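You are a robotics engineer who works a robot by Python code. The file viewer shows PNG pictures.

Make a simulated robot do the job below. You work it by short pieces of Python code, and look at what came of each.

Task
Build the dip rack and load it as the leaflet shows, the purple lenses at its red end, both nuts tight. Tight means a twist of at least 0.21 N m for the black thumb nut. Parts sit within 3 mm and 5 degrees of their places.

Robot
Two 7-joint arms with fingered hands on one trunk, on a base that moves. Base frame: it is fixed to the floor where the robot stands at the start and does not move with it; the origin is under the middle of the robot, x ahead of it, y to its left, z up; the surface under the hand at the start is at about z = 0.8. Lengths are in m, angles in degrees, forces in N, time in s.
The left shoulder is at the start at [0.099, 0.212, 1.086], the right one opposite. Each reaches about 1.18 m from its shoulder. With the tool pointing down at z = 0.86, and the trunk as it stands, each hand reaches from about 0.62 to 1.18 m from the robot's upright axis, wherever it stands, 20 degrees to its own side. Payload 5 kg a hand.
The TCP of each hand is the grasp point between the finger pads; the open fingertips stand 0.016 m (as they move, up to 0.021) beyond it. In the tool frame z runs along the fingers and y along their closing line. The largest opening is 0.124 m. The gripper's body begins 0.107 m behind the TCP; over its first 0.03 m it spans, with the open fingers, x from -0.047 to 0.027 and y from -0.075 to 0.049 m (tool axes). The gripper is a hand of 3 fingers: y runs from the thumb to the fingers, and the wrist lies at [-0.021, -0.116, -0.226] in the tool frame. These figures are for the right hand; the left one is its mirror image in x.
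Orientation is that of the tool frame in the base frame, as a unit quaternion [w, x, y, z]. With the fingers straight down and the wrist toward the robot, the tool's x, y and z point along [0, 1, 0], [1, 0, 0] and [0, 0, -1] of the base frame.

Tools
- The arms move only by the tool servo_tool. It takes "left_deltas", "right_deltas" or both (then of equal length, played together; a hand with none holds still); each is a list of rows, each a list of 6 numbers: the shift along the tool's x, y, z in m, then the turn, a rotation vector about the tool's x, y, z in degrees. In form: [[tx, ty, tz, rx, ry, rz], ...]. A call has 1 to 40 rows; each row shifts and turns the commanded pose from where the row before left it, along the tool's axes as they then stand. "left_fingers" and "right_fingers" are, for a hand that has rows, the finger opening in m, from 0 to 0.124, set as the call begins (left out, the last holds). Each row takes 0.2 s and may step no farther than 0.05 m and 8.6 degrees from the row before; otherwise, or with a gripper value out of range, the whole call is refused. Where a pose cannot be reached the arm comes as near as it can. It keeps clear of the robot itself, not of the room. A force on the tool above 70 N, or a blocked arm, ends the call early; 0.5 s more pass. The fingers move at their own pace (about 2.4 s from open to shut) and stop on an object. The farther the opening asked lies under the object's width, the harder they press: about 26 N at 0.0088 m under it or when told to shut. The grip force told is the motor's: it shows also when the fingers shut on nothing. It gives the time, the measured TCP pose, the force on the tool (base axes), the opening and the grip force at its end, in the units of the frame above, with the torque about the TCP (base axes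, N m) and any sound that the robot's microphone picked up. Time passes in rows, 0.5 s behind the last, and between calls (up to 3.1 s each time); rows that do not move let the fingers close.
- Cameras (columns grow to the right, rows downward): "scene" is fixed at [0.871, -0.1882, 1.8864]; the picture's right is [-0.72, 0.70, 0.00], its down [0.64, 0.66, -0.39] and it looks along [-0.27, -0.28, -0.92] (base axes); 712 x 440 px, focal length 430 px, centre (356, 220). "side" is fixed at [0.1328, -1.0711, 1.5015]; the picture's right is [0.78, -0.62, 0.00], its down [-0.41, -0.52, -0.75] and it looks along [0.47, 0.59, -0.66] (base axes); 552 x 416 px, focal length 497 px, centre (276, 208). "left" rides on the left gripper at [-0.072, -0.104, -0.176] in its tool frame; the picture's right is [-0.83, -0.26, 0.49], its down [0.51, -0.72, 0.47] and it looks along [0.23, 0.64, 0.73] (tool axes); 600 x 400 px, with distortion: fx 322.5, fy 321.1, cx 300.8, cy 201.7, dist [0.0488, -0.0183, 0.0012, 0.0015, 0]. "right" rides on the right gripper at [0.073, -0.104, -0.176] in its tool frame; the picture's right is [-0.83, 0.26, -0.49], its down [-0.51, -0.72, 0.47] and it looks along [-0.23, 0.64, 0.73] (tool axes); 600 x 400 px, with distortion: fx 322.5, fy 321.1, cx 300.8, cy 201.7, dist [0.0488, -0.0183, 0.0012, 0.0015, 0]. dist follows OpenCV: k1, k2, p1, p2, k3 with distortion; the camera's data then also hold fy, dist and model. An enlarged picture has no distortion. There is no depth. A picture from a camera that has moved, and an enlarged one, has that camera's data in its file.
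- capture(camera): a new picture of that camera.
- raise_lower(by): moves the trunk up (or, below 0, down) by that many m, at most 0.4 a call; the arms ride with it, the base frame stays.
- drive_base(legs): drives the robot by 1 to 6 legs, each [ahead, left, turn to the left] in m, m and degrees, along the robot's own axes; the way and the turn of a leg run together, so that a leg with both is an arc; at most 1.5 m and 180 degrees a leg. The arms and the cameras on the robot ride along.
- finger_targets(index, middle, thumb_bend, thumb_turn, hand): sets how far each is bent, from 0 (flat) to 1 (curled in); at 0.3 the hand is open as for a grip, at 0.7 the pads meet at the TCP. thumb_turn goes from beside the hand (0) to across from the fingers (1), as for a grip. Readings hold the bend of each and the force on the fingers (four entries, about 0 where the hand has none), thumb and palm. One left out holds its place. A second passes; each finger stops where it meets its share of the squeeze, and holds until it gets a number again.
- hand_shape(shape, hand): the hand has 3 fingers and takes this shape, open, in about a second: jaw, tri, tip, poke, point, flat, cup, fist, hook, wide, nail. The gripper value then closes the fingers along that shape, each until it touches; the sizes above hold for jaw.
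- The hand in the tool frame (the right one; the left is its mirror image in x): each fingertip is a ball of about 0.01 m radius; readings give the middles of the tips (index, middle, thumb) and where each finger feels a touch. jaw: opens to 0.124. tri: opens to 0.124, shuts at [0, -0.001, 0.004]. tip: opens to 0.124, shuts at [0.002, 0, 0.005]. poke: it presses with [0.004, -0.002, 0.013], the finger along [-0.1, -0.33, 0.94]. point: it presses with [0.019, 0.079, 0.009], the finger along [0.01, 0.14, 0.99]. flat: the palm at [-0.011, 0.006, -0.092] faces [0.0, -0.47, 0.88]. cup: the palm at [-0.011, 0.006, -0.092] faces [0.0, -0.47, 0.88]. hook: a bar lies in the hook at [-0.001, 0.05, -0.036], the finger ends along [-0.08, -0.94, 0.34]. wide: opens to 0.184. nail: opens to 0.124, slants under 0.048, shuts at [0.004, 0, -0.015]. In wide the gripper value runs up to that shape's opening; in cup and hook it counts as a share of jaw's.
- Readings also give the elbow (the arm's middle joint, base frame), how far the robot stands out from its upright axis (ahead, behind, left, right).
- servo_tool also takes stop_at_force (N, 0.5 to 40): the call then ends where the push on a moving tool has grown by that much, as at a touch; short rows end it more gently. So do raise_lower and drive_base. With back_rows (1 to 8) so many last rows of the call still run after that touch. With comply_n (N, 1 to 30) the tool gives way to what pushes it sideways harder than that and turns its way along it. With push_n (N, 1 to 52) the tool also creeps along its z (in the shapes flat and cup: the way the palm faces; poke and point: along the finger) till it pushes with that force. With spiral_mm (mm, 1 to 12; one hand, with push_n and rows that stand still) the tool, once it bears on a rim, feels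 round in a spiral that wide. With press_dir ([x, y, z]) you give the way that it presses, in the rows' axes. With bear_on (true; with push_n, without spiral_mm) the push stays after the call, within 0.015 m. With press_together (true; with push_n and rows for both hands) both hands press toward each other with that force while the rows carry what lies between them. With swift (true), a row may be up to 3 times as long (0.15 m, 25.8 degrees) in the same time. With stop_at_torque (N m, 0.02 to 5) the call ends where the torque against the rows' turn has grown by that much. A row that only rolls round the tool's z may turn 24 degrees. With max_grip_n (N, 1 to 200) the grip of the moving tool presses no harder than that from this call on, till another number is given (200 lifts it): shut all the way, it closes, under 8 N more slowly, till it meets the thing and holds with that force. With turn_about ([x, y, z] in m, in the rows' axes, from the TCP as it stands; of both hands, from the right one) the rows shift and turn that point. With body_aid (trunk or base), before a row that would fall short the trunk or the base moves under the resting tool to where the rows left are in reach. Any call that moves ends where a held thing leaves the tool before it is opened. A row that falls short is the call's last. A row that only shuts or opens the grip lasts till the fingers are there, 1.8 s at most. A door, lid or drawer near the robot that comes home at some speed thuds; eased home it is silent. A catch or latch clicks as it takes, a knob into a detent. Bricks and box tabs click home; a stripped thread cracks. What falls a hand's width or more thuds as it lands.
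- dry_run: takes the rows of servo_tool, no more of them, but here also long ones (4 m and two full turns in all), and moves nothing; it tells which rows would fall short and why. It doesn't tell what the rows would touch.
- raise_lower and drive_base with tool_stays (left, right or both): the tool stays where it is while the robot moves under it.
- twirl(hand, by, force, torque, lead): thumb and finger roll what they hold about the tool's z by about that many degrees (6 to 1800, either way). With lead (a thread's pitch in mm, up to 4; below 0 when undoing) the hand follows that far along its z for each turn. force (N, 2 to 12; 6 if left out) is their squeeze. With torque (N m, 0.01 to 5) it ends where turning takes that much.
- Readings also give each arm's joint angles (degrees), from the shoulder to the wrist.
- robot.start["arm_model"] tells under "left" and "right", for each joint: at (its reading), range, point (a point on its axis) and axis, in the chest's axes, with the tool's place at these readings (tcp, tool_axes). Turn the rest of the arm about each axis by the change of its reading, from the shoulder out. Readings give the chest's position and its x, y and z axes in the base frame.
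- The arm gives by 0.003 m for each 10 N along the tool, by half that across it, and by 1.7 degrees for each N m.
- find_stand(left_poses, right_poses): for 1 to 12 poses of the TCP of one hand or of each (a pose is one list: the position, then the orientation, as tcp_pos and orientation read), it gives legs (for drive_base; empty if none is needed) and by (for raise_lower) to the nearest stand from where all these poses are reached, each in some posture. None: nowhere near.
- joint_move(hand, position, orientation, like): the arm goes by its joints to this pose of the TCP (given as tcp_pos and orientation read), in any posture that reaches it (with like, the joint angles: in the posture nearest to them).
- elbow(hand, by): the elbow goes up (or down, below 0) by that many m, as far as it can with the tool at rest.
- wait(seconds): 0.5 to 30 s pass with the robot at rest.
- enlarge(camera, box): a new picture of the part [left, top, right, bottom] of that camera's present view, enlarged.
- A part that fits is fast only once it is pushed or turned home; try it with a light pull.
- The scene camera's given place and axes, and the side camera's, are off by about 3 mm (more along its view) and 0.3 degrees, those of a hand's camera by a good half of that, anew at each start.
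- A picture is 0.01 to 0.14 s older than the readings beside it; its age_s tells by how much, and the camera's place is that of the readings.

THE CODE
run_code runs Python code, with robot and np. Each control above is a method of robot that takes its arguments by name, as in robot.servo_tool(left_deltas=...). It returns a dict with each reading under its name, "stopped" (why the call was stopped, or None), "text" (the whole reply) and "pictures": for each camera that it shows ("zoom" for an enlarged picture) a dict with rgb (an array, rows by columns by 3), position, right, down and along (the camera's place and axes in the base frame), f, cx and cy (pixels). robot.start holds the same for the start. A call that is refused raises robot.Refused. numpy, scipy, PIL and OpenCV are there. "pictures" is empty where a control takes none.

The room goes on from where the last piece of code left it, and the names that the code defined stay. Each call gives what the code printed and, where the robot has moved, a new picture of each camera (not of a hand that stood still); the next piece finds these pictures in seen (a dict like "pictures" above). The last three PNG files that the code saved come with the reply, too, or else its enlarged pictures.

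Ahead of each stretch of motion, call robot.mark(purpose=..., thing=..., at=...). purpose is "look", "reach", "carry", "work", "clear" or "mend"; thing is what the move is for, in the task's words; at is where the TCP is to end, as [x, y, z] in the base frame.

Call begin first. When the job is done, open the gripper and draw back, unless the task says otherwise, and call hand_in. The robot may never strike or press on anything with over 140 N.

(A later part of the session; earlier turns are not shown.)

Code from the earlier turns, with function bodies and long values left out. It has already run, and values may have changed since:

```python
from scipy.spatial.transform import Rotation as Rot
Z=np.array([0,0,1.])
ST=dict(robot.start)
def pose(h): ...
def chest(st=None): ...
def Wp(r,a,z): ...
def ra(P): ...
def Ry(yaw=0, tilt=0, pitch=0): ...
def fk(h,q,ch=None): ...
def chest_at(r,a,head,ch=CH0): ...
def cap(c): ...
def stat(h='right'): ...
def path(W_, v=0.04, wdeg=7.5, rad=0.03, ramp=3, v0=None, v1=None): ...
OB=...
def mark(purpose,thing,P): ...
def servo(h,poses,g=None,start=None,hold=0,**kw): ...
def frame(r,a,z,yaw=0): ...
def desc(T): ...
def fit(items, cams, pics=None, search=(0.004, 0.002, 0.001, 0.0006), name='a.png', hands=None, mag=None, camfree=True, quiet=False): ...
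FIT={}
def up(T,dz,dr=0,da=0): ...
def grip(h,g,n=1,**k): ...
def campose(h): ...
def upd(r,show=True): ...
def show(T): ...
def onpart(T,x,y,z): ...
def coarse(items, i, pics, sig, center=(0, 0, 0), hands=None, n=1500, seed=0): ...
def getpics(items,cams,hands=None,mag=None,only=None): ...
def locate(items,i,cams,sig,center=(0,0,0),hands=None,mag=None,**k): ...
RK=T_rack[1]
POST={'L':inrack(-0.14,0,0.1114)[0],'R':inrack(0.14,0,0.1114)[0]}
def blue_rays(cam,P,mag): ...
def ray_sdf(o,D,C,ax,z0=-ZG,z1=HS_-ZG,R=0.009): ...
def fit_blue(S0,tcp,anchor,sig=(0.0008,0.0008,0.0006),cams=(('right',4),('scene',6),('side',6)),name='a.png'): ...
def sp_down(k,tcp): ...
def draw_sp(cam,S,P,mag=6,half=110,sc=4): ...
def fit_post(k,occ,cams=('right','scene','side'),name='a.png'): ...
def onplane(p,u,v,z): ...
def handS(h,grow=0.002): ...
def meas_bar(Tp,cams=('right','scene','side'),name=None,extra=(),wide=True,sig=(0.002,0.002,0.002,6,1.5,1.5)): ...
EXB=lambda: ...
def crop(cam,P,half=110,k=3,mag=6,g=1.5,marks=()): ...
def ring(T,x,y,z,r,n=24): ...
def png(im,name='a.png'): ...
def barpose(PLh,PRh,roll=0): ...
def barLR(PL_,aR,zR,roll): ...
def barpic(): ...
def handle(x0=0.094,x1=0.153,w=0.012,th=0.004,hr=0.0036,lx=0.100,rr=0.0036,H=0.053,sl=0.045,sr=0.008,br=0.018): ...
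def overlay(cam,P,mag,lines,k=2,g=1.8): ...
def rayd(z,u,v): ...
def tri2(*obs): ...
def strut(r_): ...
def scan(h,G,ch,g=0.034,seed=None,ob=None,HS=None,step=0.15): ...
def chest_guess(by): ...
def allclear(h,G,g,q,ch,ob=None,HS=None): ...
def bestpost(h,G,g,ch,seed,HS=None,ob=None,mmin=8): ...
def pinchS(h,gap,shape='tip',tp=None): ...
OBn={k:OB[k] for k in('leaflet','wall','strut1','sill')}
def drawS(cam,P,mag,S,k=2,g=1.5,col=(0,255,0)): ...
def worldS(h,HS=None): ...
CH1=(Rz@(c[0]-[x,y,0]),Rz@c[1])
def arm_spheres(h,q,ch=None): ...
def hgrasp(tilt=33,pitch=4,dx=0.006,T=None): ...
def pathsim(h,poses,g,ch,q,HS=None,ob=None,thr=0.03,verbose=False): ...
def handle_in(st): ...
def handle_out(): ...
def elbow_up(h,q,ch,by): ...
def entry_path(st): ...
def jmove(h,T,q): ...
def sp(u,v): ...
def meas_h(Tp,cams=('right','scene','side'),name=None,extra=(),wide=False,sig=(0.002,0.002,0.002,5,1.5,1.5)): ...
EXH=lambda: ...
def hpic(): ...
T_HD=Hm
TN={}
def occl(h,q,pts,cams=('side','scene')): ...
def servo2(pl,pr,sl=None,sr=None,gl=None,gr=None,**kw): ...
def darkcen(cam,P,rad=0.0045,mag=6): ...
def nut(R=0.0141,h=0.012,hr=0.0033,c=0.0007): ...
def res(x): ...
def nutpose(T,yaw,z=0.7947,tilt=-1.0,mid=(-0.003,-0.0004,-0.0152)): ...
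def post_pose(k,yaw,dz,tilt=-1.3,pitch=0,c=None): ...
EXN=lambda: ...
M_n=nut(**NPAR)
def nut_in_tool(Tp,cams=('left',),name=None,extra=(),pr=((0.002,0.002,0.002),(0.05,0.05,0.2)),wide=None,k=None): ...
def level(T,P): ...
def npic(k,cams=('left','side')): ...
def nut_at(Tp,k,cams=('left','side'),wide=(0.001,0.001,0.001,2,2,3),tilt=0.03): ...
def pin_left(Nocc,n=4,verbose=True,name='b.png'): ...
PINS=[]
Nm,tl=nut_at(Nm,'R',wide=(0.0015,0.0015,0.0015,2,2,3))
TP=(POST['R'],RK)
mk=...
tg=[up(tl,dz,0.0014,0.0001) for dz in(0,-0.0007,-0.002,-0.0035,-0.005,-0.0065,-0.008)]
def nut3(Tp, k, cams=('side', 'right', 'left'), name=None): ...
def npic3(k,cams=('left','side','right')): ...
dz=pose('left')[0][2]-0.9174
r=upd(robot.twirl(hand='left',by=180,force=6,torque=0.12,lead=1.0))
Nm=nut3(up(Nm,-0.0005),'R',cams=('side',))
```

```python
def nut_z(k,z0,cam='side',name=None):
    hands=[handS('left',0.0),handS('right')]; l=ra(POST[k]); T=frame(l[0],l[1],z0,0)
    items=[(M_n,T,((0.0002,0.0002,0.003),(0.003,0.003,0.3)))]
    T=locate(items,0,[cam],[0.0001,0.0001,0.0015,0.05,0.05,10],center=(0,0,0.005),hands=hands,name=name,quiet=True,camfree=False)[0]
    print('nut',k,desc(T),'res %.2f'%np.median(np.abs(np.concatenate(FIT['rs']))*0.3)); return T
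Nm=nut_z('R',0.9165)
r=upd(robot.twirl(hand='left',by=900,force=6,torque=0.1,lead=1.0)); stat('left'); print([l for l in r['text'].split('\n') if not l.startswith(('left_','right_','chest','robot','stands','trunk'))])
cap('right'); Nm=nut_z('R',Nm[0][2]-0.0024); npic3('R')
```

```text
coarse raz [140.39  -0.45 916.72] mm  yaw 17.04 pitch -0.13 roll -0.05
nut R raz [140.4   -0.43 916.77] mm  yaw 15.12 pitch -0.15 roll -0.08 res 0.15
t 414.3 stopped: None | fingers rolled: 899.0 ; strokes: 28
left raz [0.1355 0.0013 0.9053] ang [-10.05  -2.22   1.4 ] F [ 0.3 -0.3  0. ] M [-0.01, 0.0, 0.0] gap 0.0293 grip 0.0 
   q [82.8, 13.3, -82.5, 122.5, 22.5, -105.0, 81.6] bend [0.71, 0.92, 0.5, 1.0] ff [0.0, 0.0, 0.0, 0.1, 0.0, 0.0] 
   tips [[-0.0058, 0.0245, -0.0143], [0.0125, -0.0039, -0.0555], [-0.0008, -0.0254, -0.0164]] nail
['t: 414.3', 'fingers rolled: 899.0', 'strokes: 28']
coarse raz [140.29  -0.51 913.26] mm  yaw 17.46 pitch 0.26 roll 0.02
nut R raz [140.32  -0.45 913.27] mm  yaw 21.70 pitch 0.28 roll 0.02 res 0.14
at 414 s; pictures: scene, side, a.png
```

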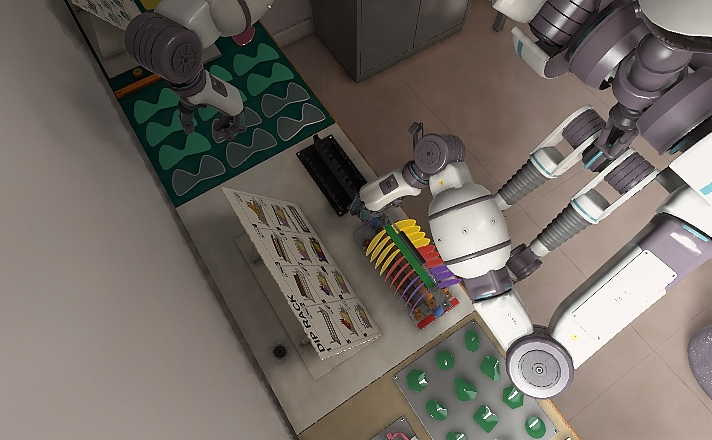

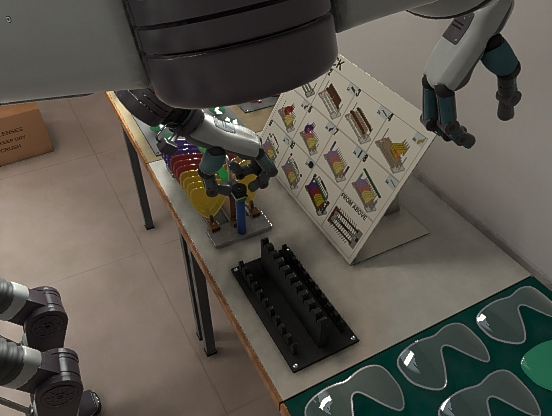

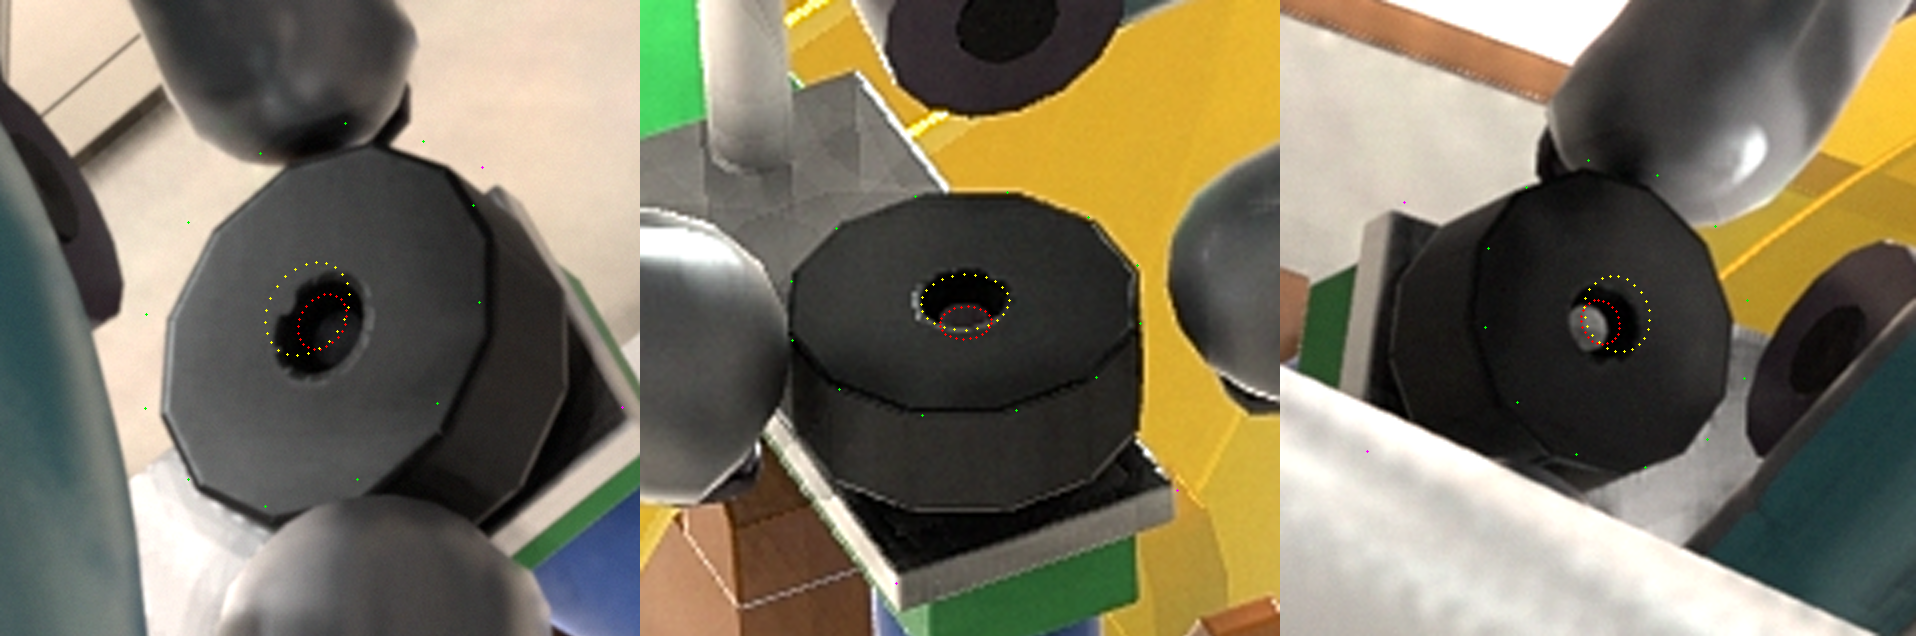

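```python
def tw(**k):
    r=upd(robot.twirl(hand='left',**k)); stat('left'); print([l for l in r['text'].split('\n') if not l.startswith(('left_','right_','chest','robot','stands','trunk'))]); return r
r=tw(by=720,force=6,torque=0.1,lead=1.0)
cap('right'); Nm=nut_z('R',Nm[0][2]-0.0015); npic3('R')
```

```text
t 461.3 stopped: the twist at the wrist rose to the torque asked for | fingers rolled: 482.0 ; strokes: 16 ; stopped: the twist at the wrist rose to the torque asked for
left raz [0.1358 0.0051 0.9054] ang [-33.96  -1.6    2.94] F [-0.   0.2  0.3] M [0.0, 0.02, 0.01] gap 0.0298 grip 0.1 
   q [84.6, 19.0, -82.2, 123.7, 28.9, -88.0, 61.3] bend [0.71, 0.93, 0.5, 1.0] ff [0.1, 0.0, 0.0, 0.0, 0.1, 0.0] 
   tips [[-0.0041, 0.0242, -0.0137], [0.0123, -0.0043, -0.0572], [-0.0031, -0.0254, -0.0166]] nail
['t: 461.3', 'fingers rolled: 482.0', 'strokes: 16', 'stopped: the twist at the wrist rose to the torque asked for']
coarse raz [140.05  -0.33 912.77] mm  yaw 23.01 pitch -0.09 roll 0.10
nut R raz [140.04  -0.36 912.93] mm  yaw 20.68 pitch -0.09 roll 0.13 res 0.09
at 461 s; pictures: scene, left, side, a.png
```

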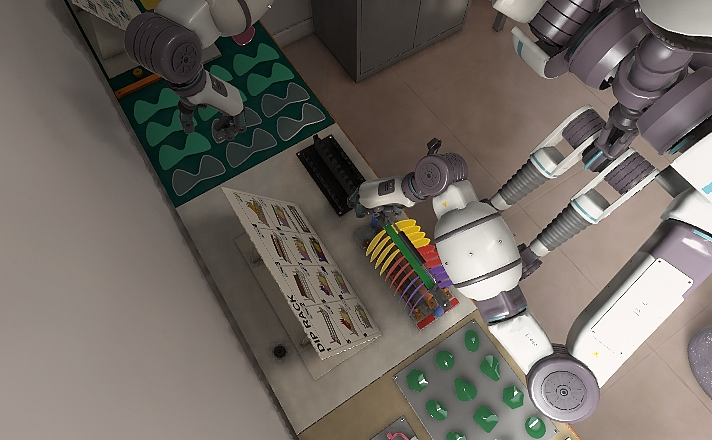

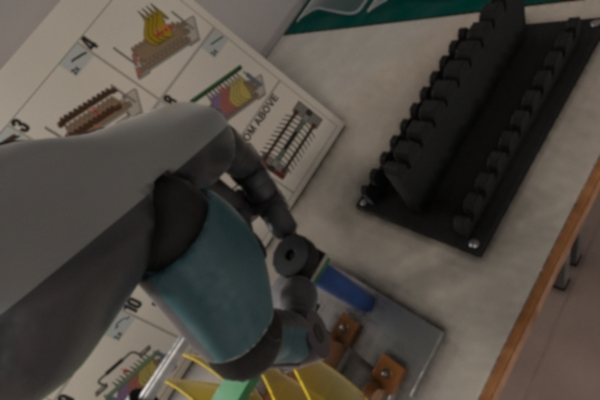

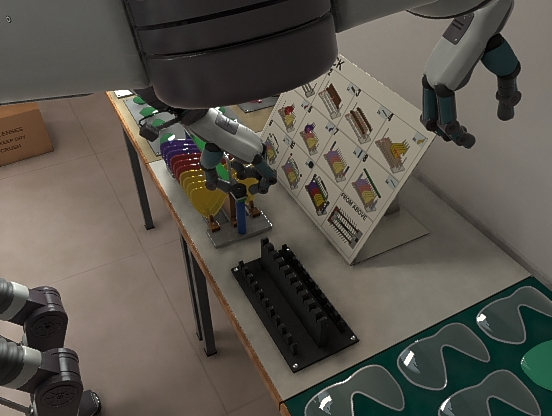

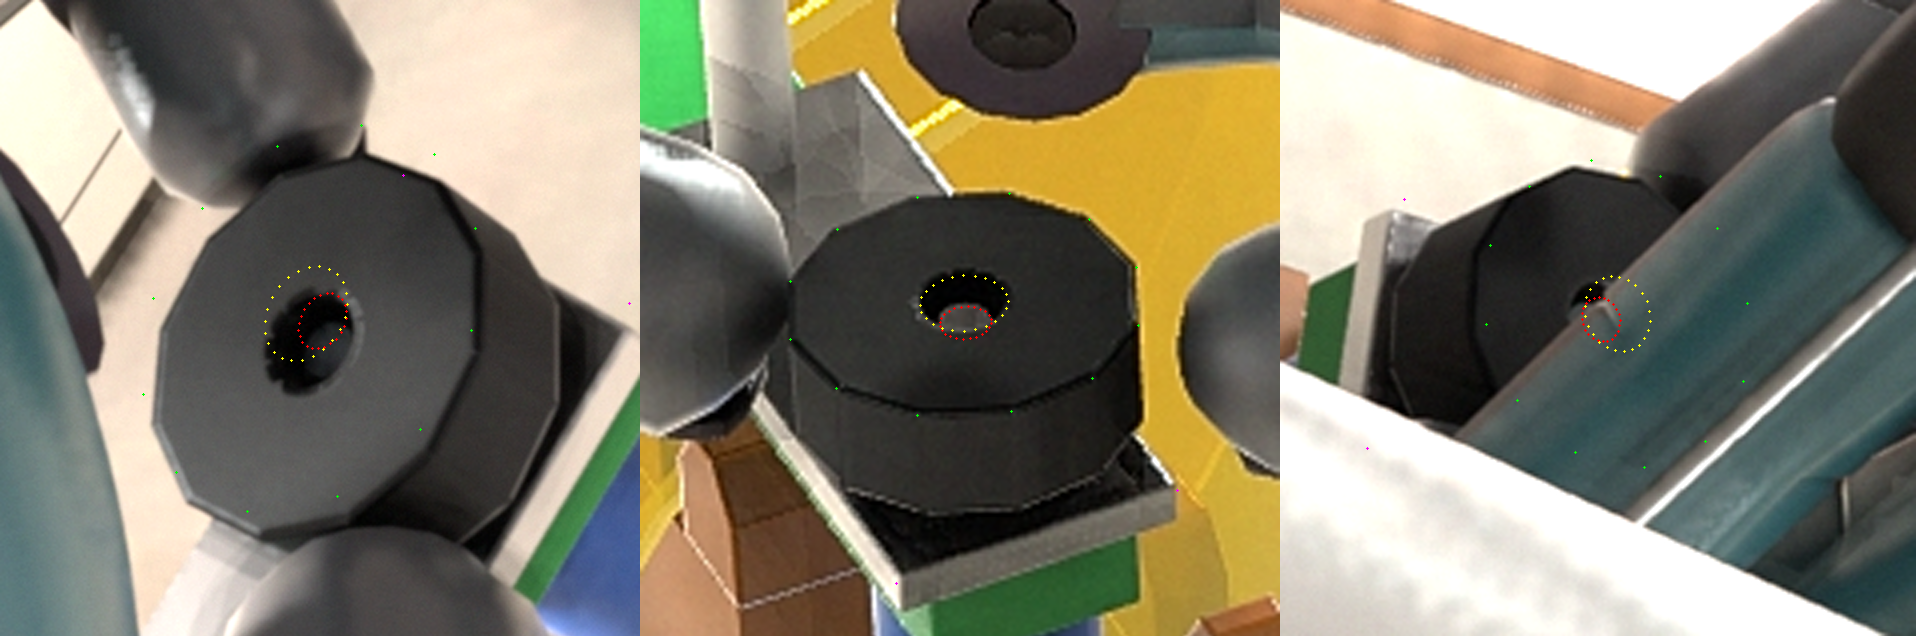

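```python
CNT=np.array([-0.0043,-0.0012,-0.0135])
def on_nut(k,yaw,zc=0.9181,tilt=-1.5,pitch=0,c=None):
    R=Ry(yaw,tilt,pitch); P=POST[k].copy(); P[2]=zc; return P-R@(CNT if c is None else c),R
PINS.clear(); t,d=pin_left(Nm,name='b.png'); print(show(t),show(pose('left')),show(campose('left')))
print('nut in tool',((onpart(Nm,0,0,0.0052)-t[0])@t[1]*1000).round(1))
print(show(on_nut('R',-34)))
```

```text
left cam [-0.25 -1.74 -0.39] [0.74 0.22 0.3 ] res 0.17 raz [135.    4.1 905.5] ang [-34.53  -1.83   2.95]
raz [135.    4.1 905.5] ang [-34.53  -1.83   2.95] raz [135.8   5.1 905.4] ang [-33.96  -1.6    2.94] raz [133.7   3.7 904.3] ang [-33.81  -1.43   3.09]
nut in tool [ -6.1  -0.4 -13. ]
raz [137.5   3.3 904.6] ang [-34.   -1.5   0. ]
at 461 s; pictures: b.png
```

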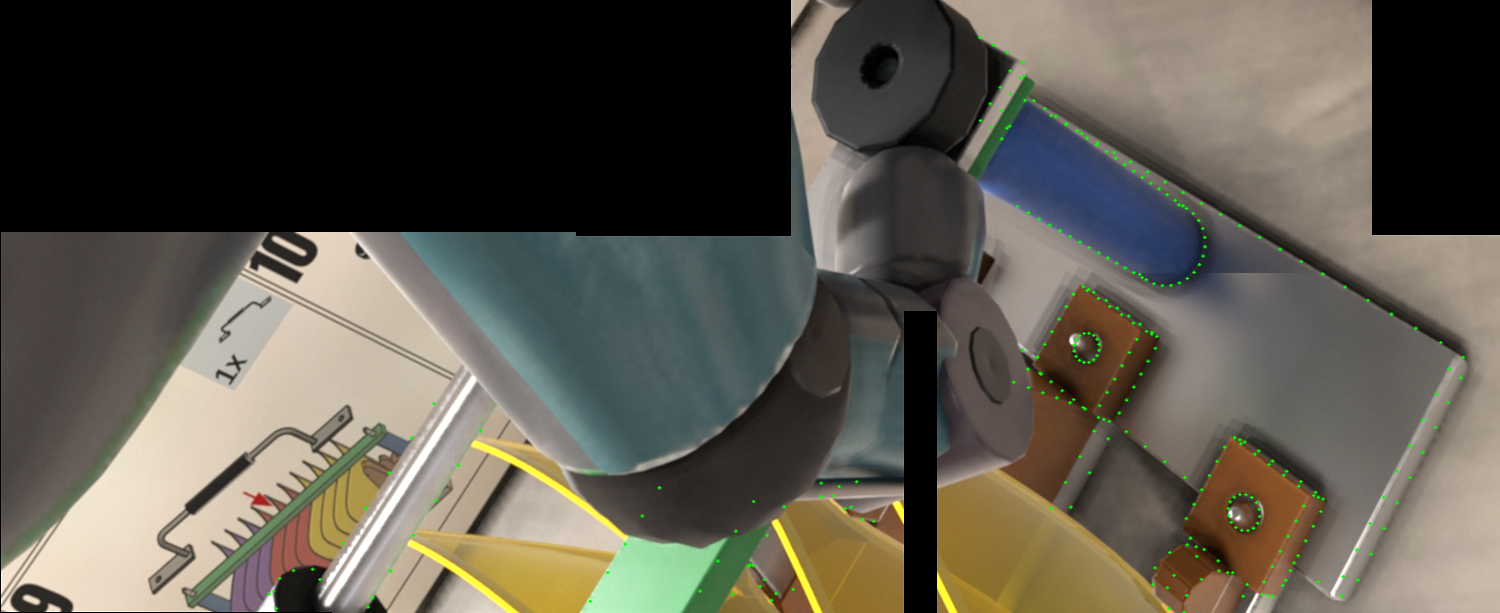

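```python
tl=t; mark('work','black thumb nut',on_nut('R',-20)[0])
tg=[on_nut('R',y,0.9178,-1.5,p) for y,p in((-33,2.5),(-28,2),(-20,1.3),(-12,0.6),(-4,0),(2,0),(5,0))]
q=pathsim('left',tg,0.034,chest(),np.array(ST['left_joint angles']),HS=pinchS('left',0.034,'nail'),ob=OB,thr=0.012)
r=servo('left',tg,g=0.034,start=tl,stop_at_force=4); print(r['stopped']); stat('left')
npic3('R',('left','side'))
```

```text
7 rows err 0.0000 margin (0, 6, array([  81.,   10.,  -82.,  120.,   21., -115.,   93.])) end [  81.   10.  -82.  120.   21. -115.   93.] elbow [-0.3  -0.05  1.01] {'bar': (7, 't', 0), 'legR': (10, 'm', 6), 'plR': (3, 't', 0)}
t 463.2 stopped: None | left joints allow a turn about the tool's z of: [280.0, 0.0]
None
left raz [0.1351 0.0014 0.9037] ang [ 5.56 -1.3   0.06] F [ 0.1  0.  -0.2] M [0.03, 0.0, 0.01] gap 0.0344 grip 0.0 
   q [81.7, 9.5, -82.0, 120.0, 21.7, -115.3, 94.3] bend [0.7, 0.93, 0.5, 1.0] ff [0.1, 0.1, 0.1, 0.0, 0.0, 0.0] 
   tips [[-0.0043, 0.0273, -0.0141], [0.0123, -0.0043, -0.0572], [-0.0034, -0.0281, -0.0172]] nail
at 463 s; pictures: scene, left, side, a.png
```

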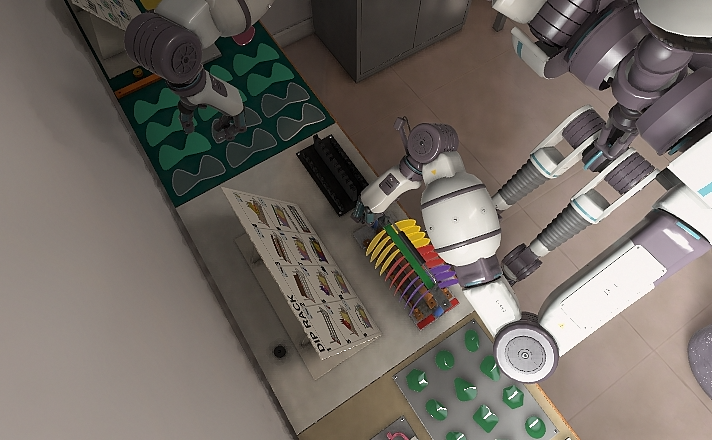

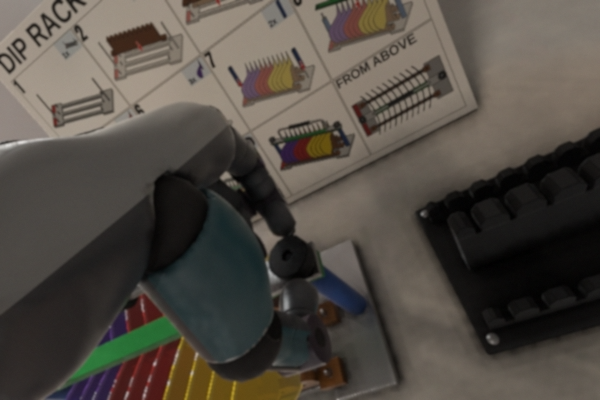

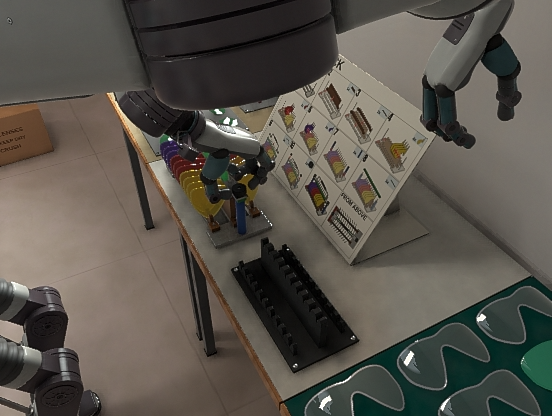

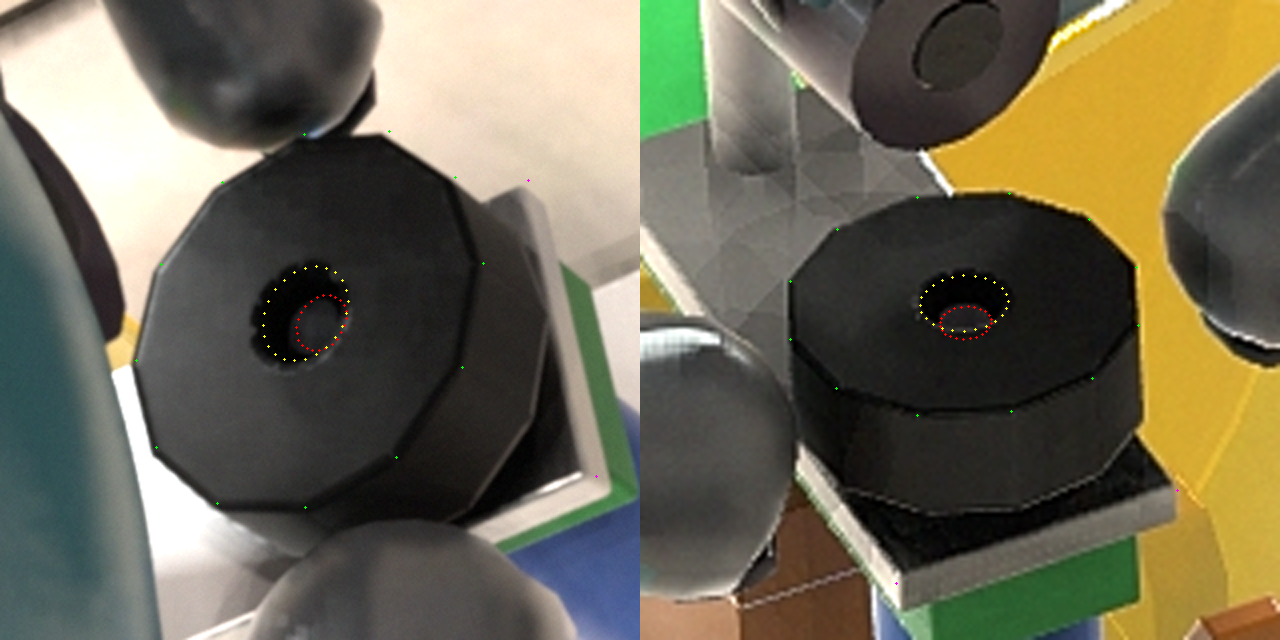

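```python
r=grip('left',0.0,2,max_grip_n=20); stat('left')
def turn_nut(deg,step,tq,c=None):
    c=CNT if c is None else c; p,R=pose('left'); P=p+R@c; tg=[]
    for k in range(1,int(round(deg/step))+1):
        Rk=Rot.from_rotvec(-Z*np.radians(k*step)).as_matrix()@R; tg.append((P-Rk@c,Rk))
    r=servo('left',tg,start=(p,R),stop_at_torque=tq); print(r['stopped']); stat('left'); print([l for l in r['text'].split('\n') if not l.startswith(('left_','right_','chest','robot','stands','trunk'))],ST.get('left_touch')); return r
r=turn_nut(40,2,0.27)
Nm=nut_z('R',Nm[0][2]); npic3('R',('left','side'))
```

```text
t 464.9 stopped: None | left joints allow a turn about the tool's z of: [280.0, 0.0]
left raz [0.1352 0.0014 0.9034] ang [ 5.48 -1.21  0.14] F [0.7 0.  0.1] M [0.04, -0.02, -0.02] gap 0.0197 grip 20.0 
   q [81.7, 9.5, -82.1, 119.9, 21.7, -115.2, 94.2] bend [0.73, 0.98, 0.5, 1.0] ff [16.9, 0.1, 0.0, 0.0, 17.5, 0.1] 
   tips [[-0.0042, 0.0184, -0.0147], [0.0137, -0.0045, -0.0667], [-0.0035, -0.0218, -0.0169]] nail
t 470.6 stopped: stopped in row 18 (left hand): the torque grew by the amount asked; the commanded pose is now the measured one | left joints allow a turn about the tool's z of: [240.0, -90.0] ; stopped in row 18 (left hand): the torque grew by the amount asked; the commanded pose is now the measured one
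stopped in row 18 (left hand): the torque grew by the amount asked; the commanded pose is now the measured one
left raz [0.1376 0.0028 0.9032] ang [-26.79  -1.28   0.26] F [-1.4 -1.1 -0.3] M [-0.04, -0.04, 0.24] gap 0.0191 grip 20.0 
   q [87.9, 18.6, -85.7, 123.6, 29.6, -88.9, 72.0] bend [0.73, 1.0, 0.5, 1.0] ff [17.9, 0.0, 0.1, 0.0, 18.9, 0.0] 
   tips [[-0.006, 0.0179, -0.0148], [0.013, -0.0029, -0.0712], [-0.0045, -0.0214, -0.0171]] nail
['t: 470.6', "left joints allow a turn about the tool's z of: [240.0, -90.0]", 'stopped in row 18 (left hand): the torque grew by the amount asked; the commanded pose is now the measured one'] [[-0.0076, 0.0122, -0.0133], None, [-0.0032, -0.0141, -0.0167]]
coarse raz [140.02  -0.51 912.74] mm  yaw -0.84 pitch -0.08 roll -0.19
nut R raz [140.06  -0.42 912.87] mm  yaw -0.11 pitch -0.09 roll -0.21 res 0.09
at 471 s; pictures: scene, left, side, a.png
```

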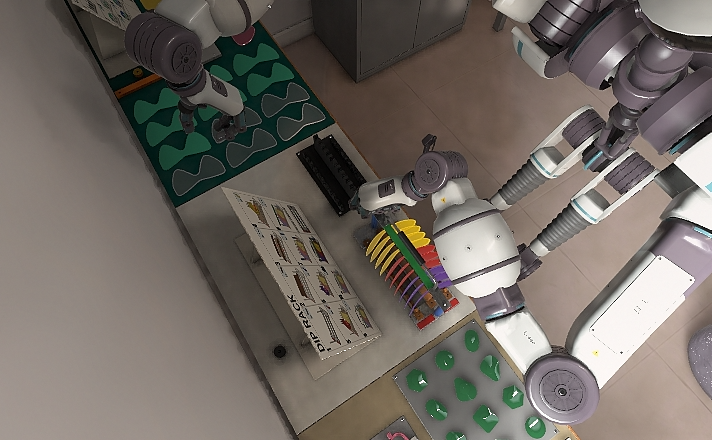

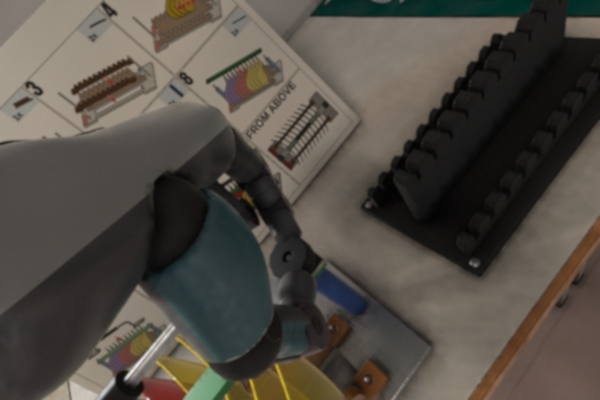

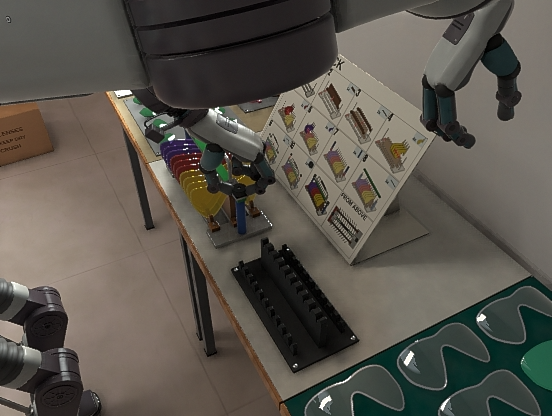

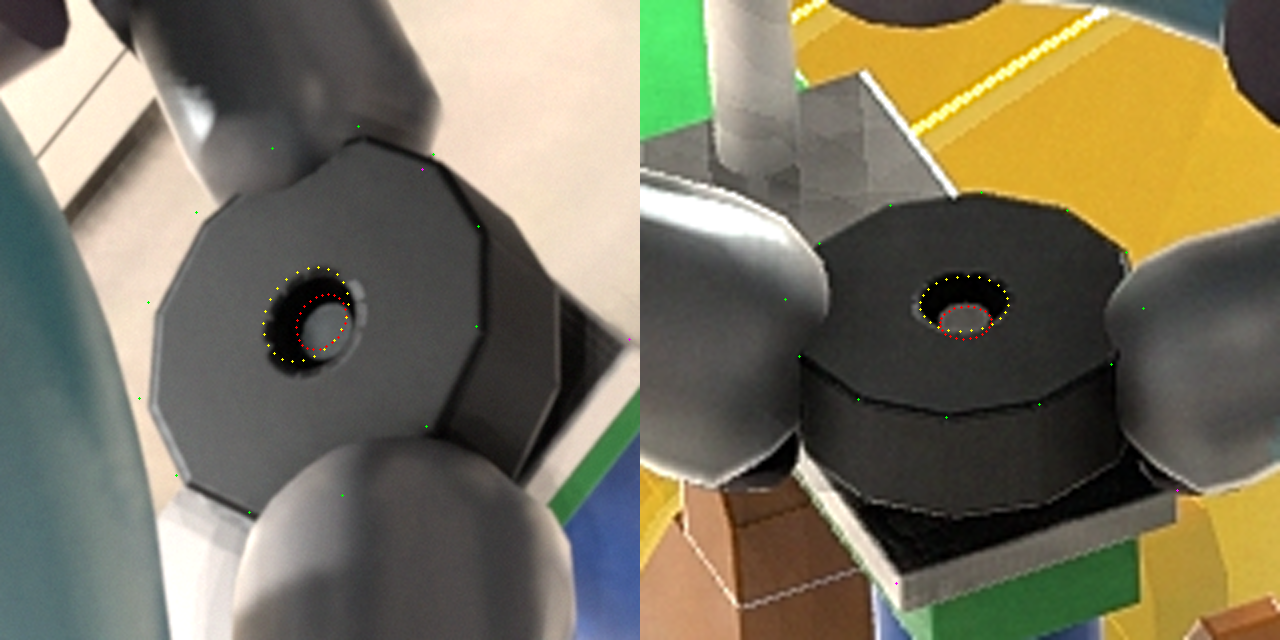

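```python
def torque(k,n=4):
    v=[]
    for i in range(n):
        upd(robot.wait(seconds=0.5),show=False); d=pose('left')[0]-POST[k]; v.append(ST['left_moment'][2]+np.cross(d,ST['left_contact_force'])[2])
    print('torque about the post',np.round(v,3),'mean %.3f'%np.mean(v)); return np.mean(v)
m0=torque('R')
if m0<0.29:
    r=turn_nut(min(10,max(4,round((0.31-m0)/0.008))),1,0.12); m1=torque('R')
Nm=nut_z('R',Nm[0][2]); npic3('R',('left','side'))
```

```text
torque about the post [0.254 0.246 0.232 0.256] mean 0.247
t 475.3 stopped: None | left joints allow a turn about the tool's z of: [230.0, -100.0]
None
left raz [0.1381 0.0021 0.9031] ang [-35.06  -1.13   0.65] F [-1.8 -3.4 -0.2] M [-0.06, -0.09, 0.27] gap 0.019 grip 20.5 
   q [88.8, 20.3, -85.8, 123.3, 32.4, -82.8, 64.7] bend [0.73, 1.0, 0.5, 1.0] ff [18.2, 0.0, 0.0, 0.1, 22.1, 0.1] 
   tips [[-0.0062, 0.0187, -0.0141], [0.013, -0.0029, -0.0712], [-0.0028, -0.0219, -0.0171]] nail
['t: 475.3', "left joints allow a turn about the tool's z of: [230.0, -100.0]"] [[-0.0067, 0.0119, -0.0139], None, [-0.0019, -0.0153, -0.017]]
torque about the post [0.273 0.271 0.261 0.253] mean 0.264
coarse raz [140.31  -0.49 913.1 ] mm  yaw -10.81 pitch -0.12 roll 0.20
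nut R raz [140.33  -0.45 912.91] mm  yaw -6.34 pitch -0.10 roll 0.20 res 0.17
at 477 s; pictures: scene, left, side, a.png
```

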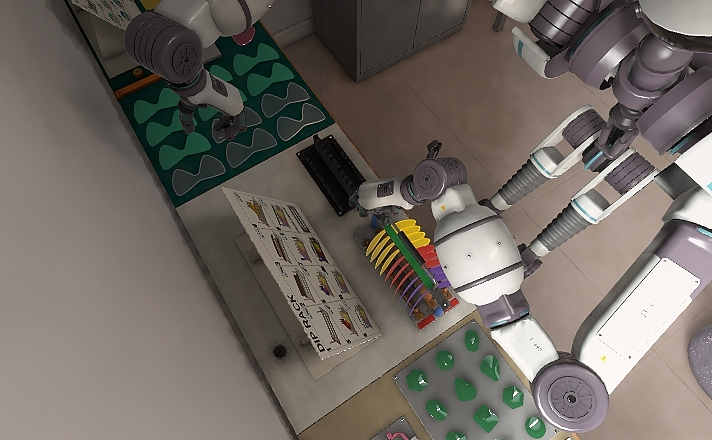

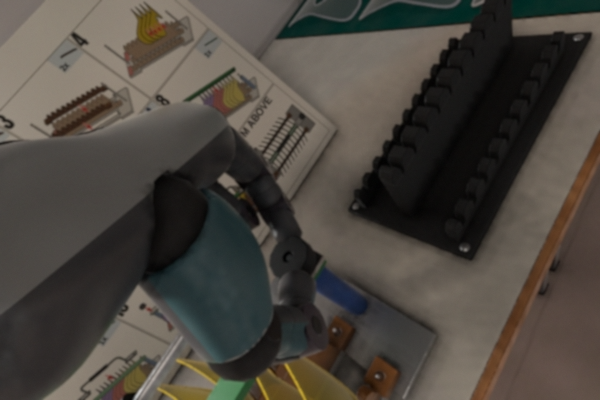

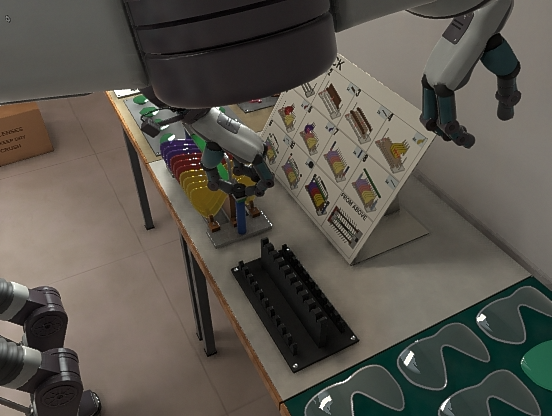

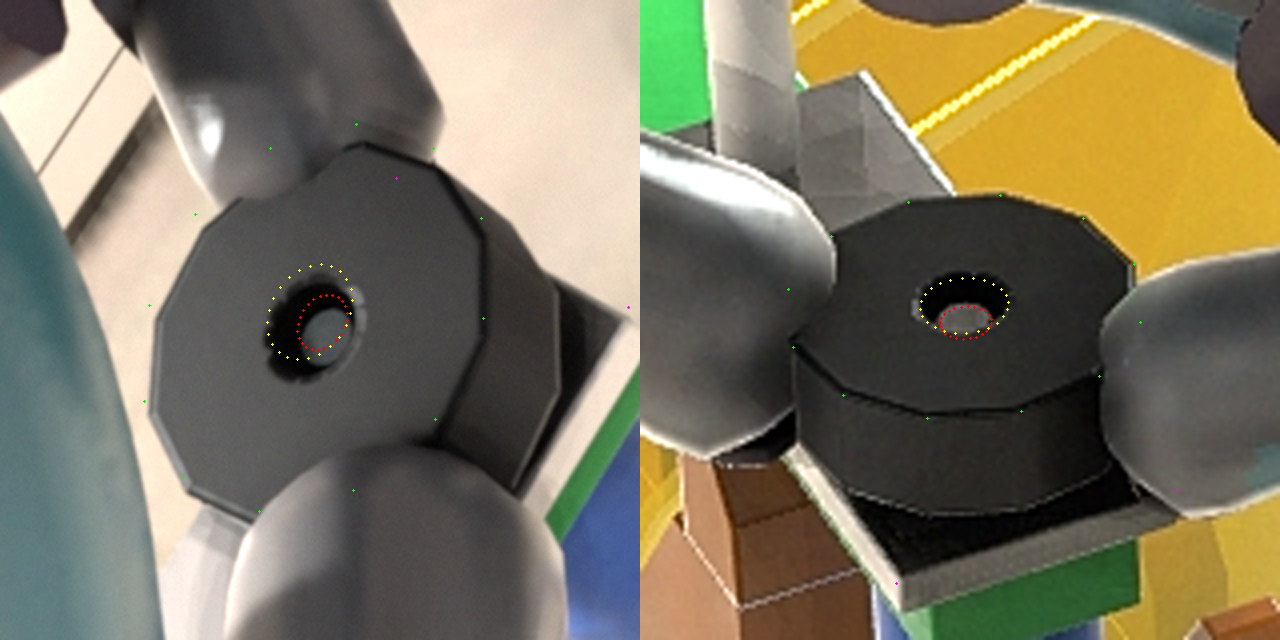

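```python
r=turn_nut(12,1.5,0.08,c=CNT+[0.0,-0.0022,0]); m1=torque('R')
Nm=nut_z('R',Nm[0][2]); npic3('R',('left','side'))
```

```text
t 479.3 stopped: None | left joints allow a turn about the tool's z of: [220.0, -110.0]
None
left raz [0.138  0.003  0.9039] ang [-46.95  -1.62   0.25] F [-1.1 -0.5 -1.2] M [-0.06, -0.05, 0.3] gap 0.019 grip 19.9 
   q [90.7, 22.9, -86.5, 122.7, 37.7, -72.7, 53.7] bend [0.73, 1.0, 0.5, 1.0] ff [19.8, 0.0, 0.0, 0.0, 20.2, 0.0] 
   tips [[-0.0062, 0.0187, -0.0141], [0.013, -0.0029, -0.0712], [-0.0028, -0.0219, -0.0171]] nail
['t: 479.3', "left joints allow a turn about the tool's z of: [220.0, -110.0]"] [[-0.0068, 0.0119, -0.014], None, [-0.0022, -0.015, -0.0174]]
torque about the post [0.281 0.263 0.268 0.266] mean 0.269
coarse raz [140.5   -0.51 912.69] mm  yaw 10.01 pitch 0.03 roll 0.17
nut R raz [140.5   -0.52 913.  ] mm  yaw 10.13 pitch 0.04 roll 0.18 res 0.13
at 481 s; pictures: scene, left, side, a.png
```

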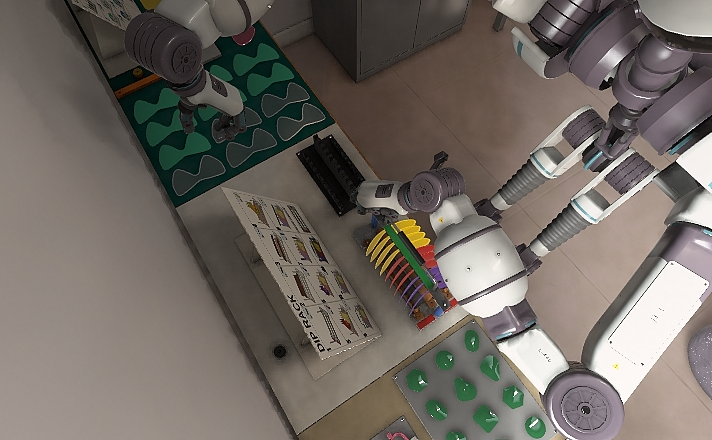

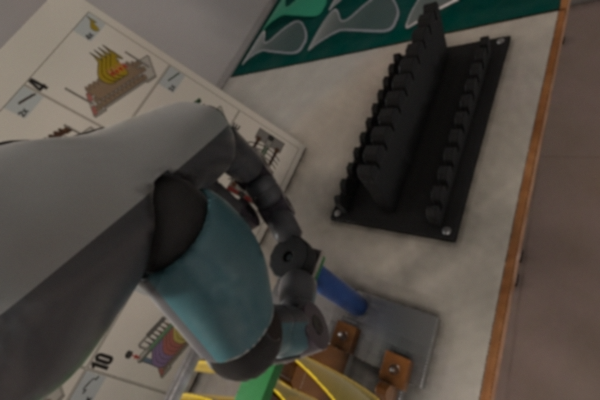

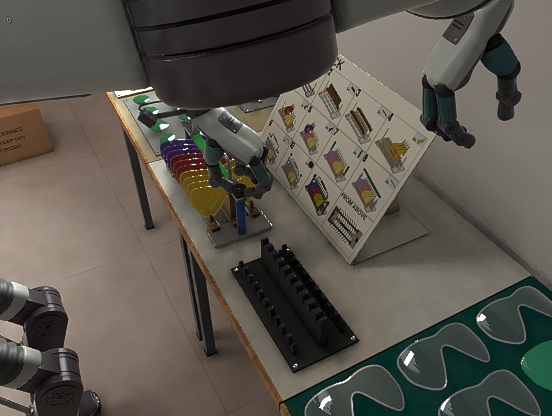

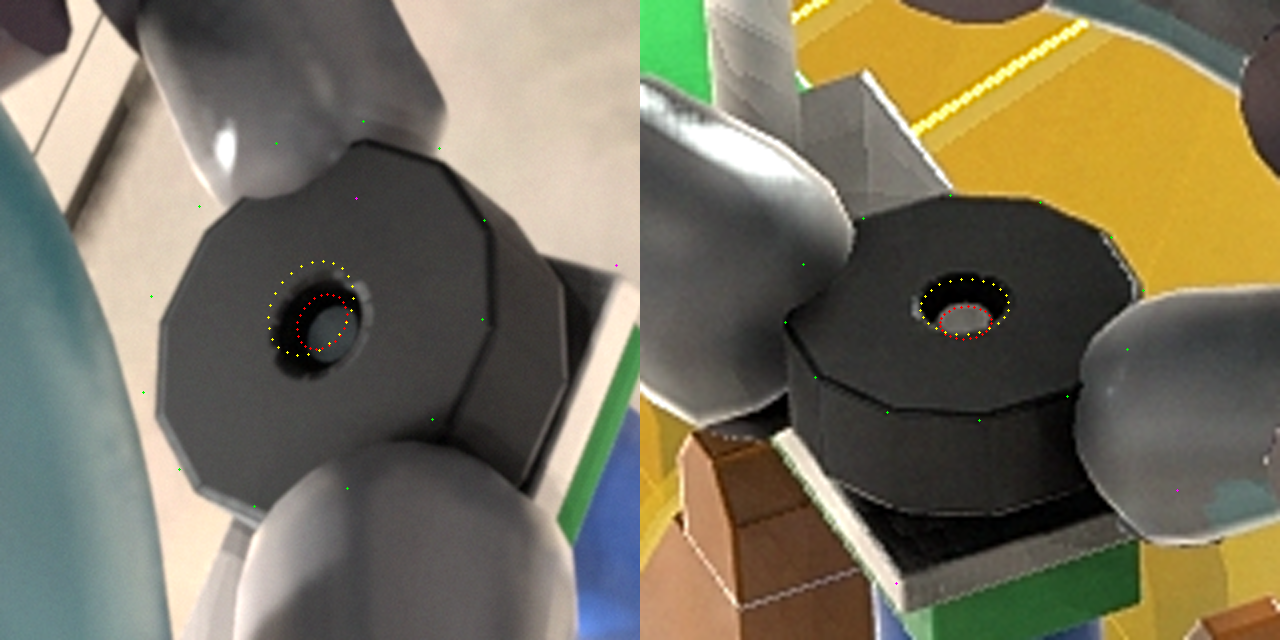

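```python
T_NR=Nm
qL=np.array(ST['left_joint angles']); l0=pose('left'); HSn=pinchS('left',0.04,'nail'); x,y,hd=ST['robot x, y, heading']; print(ra(np.array([x,y,0])))
def n2_path(st,yaw,pitch=0):
    G=nutpose(TN['N2'],yaw); G=(G[0],Ry(yaw,-1,pitch))
    W=[st,up(st,0.085,0.008),(Wp(-0.17,0.09,1.03),Ry(-55,-1)),(Wp(-0.215,0.31,0.97),Ry(-68,-1)),(Wp(-0.13,0.375,0.885),Ry(yaw+3,-1,pitch)),up(G,0.045,-0.02),up(G,0.03)]
    return path(W,v=0.042,rad=[0.03,0.1,0.06,0.04,0.01],v0=2,v1=4),G
for da in(0,0.04):
  for dr in(0,-0.06):
    ch=chest_at(-0.04+dr,-0.5186+da,0,CH1)
    for yaw in(-80,-84,-88):
        pl,G=n2_path(l0,yaw); print(dr,da,yaw); q=pathsim('left',pl[3:]+[G],0.04,ch,qL,HS=HSn,ob=OBn,thr=0.025)
        b=bestpost('left',G,0.04,ch,q,ob=OBn); print('       best',b[1].round(0),ra(fk('left',b[1],ch)[2][3]).round(2),{k:round(v*1000) for k,v in b[3].items() if v<0.03})
```

```text
[-0.0397 -0.5186  0.    ]
0 0 -80
   22 rows err 0.0001 margin (15, 3, array([ 99.,  44., -77., 129.,  61., -66.,  35.])) end [ 92.  14. -76.  46. 101. -58. -60.] elbow [-0.33 -0.01  1.1 ] {'leaflet': (-5, 'cam', 19), 'wall': (8, 'wrist', 19)}
       best [ 98.  14. -91.  46. 116. -53. -62.] [-0.33  0.    1.13] {'leaflet': 10, 'wall': 10}
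0 0 -84
   22 rows err 0.0001 margin (15, 3, array([ 99.,  44., -77., 129.,  61., -66.,  35.])) end [ 93.  12. -75.  43. 103. -61. -66.] elbow [-0.32 -0.01  1.1 ] {'leaflet': (3, 'cam', 20), 'wall': (0, 'wrist', 19)}
       best [ 106.   11. -112.   43.  142.  -50.  -74.] [-0.31  0.02  1.18] {'leaflet': 4, 'wall': 5}
0 0 -88
   22 rows err 0.0001 margin (15, 3, array([ 99.,  44., -77., 129.,  61., -66.,  35.])) end [ 93.  10. -75.  39. 104. -64. -71.] elbow [-0.3 -0.   1.1] {'leaflet': (3, 'arm', 21), 'wall': (-8, 'wrist', 19)}
       best [ 107.    9. -119.   39.  152.  -52.  -82.] [-0.29  0.02  1.19] {'leaflet': -1, 'wall': -1}
-0.06 0 -80
   22 rows err 0.0001 margin (17, 4, array([ 99.,  41., -76., 127.,  62., -67.,  34.])) end [ 93.   8. -75.  42.  99. -58. -58.] elbow [-0.34 -0.    1.1 ] {'leaflet': (-5, 'cam', 19), 'wall': (7, 'wrist', 19)}
       best [ 103.    8. -104.   42.  130.  -48.  -64.] [-0.34  0.01  1.16] {'leaflet': 11, 'wall': 11}
-0.06 0 -84
   22 rows err 0.0001 margin (17, 4, array([ 99.,  41., -76., 127.,  62., -67.,  34.])) end [ 93.   6. -74.  38. 100. -61. -64.] elbow [-0.33 -0.    1.1 ] {'leaflet': (3, 'cam', 20), 'wall': (-1, 'wrist', 19)}
       best [ 107.    4. -118.   38.  149.  -48.  -75.] [-0.32  0.02  1.19] {'leaflet': 5, 'wall': 5}
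-0.06 0 -88
   22 rows err 0.0000 margin (17, 4, array([ 99.,  41., -76., 127.,  62., -67.,  34.])) end [ 94.   4. -74.  34. 102. -64. -70.] elbow [-0.31 -0.    1.1 ] {'leaflet': (5, 'arm', 21), 'wall': (-8, 'wrist', 18)}
       best [ 106.    3. -118.   34.  151.  -53.  -80.] [-0.3   0.02  1.18] {'leaflet': 2, 'wall': -2}
0 0.04 -80
   22 rows err 0.0001 margin (9, 3, array([ 98.,  45., -77., 135.,  59., -68.,  39.])) end [ 91.  19. -78.  59.  98. -56. -52.] elbow [-0.38  0.02  1.09] {'leaflet': (-5, 'cam', 19), 'wall': (6, 'wrist', 19)}
       best [ 113.   15. -125.   59.  151.  -36.  -70.] [-0.35  0.06  1.23] {'leaflet': 11, 'wall': 13}
0 0.04 -84
   22 rows err 0.0001 margin (9, 3, array([ 98.,  45., -77., 135.,  59., -68.,  39.])) end [ 91.  18. -77.  57. 100. -58. -58.] elbow [-0.37  0.02  1.09] {'leaflet': (3, 'cam', 20), 'wall': (-2, 'wrist', 19)}
       best [ 113.   14. -125.   57.  154.  -40.  -76.] [-0.34  0.06  1.23] {'leaflet': 11, 'wall': 5}
0 0.04 -88
   22 rows err 0.0001 margin (9, 3, array([ 98.,  45., -77., 135.,  59., -68.,  39.])) end [ 92.  17. -77.  54. 102. -61. -63.] elbow [-0.36  0.02  1.09] {'leaflet': (11, 'cam', 20), 'wall': (-10, 'wrist', 19)}
       best [ 112.   13. -126.   54.  156.  -44.  -81.] [-0.33  0.06  1.23] {'leaflet': 10, 'wall': -3}
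-0.06 0.04 -80
   22 rows err 0.0001 margin (12, 4, array([ 98.,  42., -76., 132.,  59., -69.,  38.])) end [ 91.  14. -77.  56.  95. -55. -50.] elbow [-0.39  0.02  1.09] {'leaflet': (-5, 'cam', 19), 'wall': (6, 'wrist', 19)}
       best [ 112.   10. -124.   56.  149.  -36.  -67.] [-0.36  0.06  1.23] {'leaflet': 14, 'wall': 11}
-0.06 0.04 -84
   22 rows err 0.0001 margin (12, 4, array([ 98.,  42., -76., 132.,  59., -69.,  38.])) end [ 91.  12. -76.  53.  98. -58. -55.] elbow [-0.38  0.03  1.09] {'leaflet': (3, 'cam', 20), 'wall': (-3, 'wrist', 19)}
       best [ 112.    9. -124.   53.  152.  -40.  -72.] [-0.36  0.06  1.22] {'leaflet': 15, 'wall': 3}
-0.06 0.04 -88
   22 rows err 0.0001 margin (12, 4, array([ 98.,  42., -76., 132.,  59., -69.,  38.])) end [ 92.  11. -76.  50. 100. -60. -61.] elbow [-0.37  0.03  1.09] {'leaflet': (11, 'cam', 20), 'wall': (-10, 'wrist', 19)}
       best [ 111.    8. -125.   50.  154.  -43.  -77.] [-0.35  0.06  1.22] {'leaflet': 13, 'wall': -4}
at 481 s; pictures: none, as the robot has not moved
```

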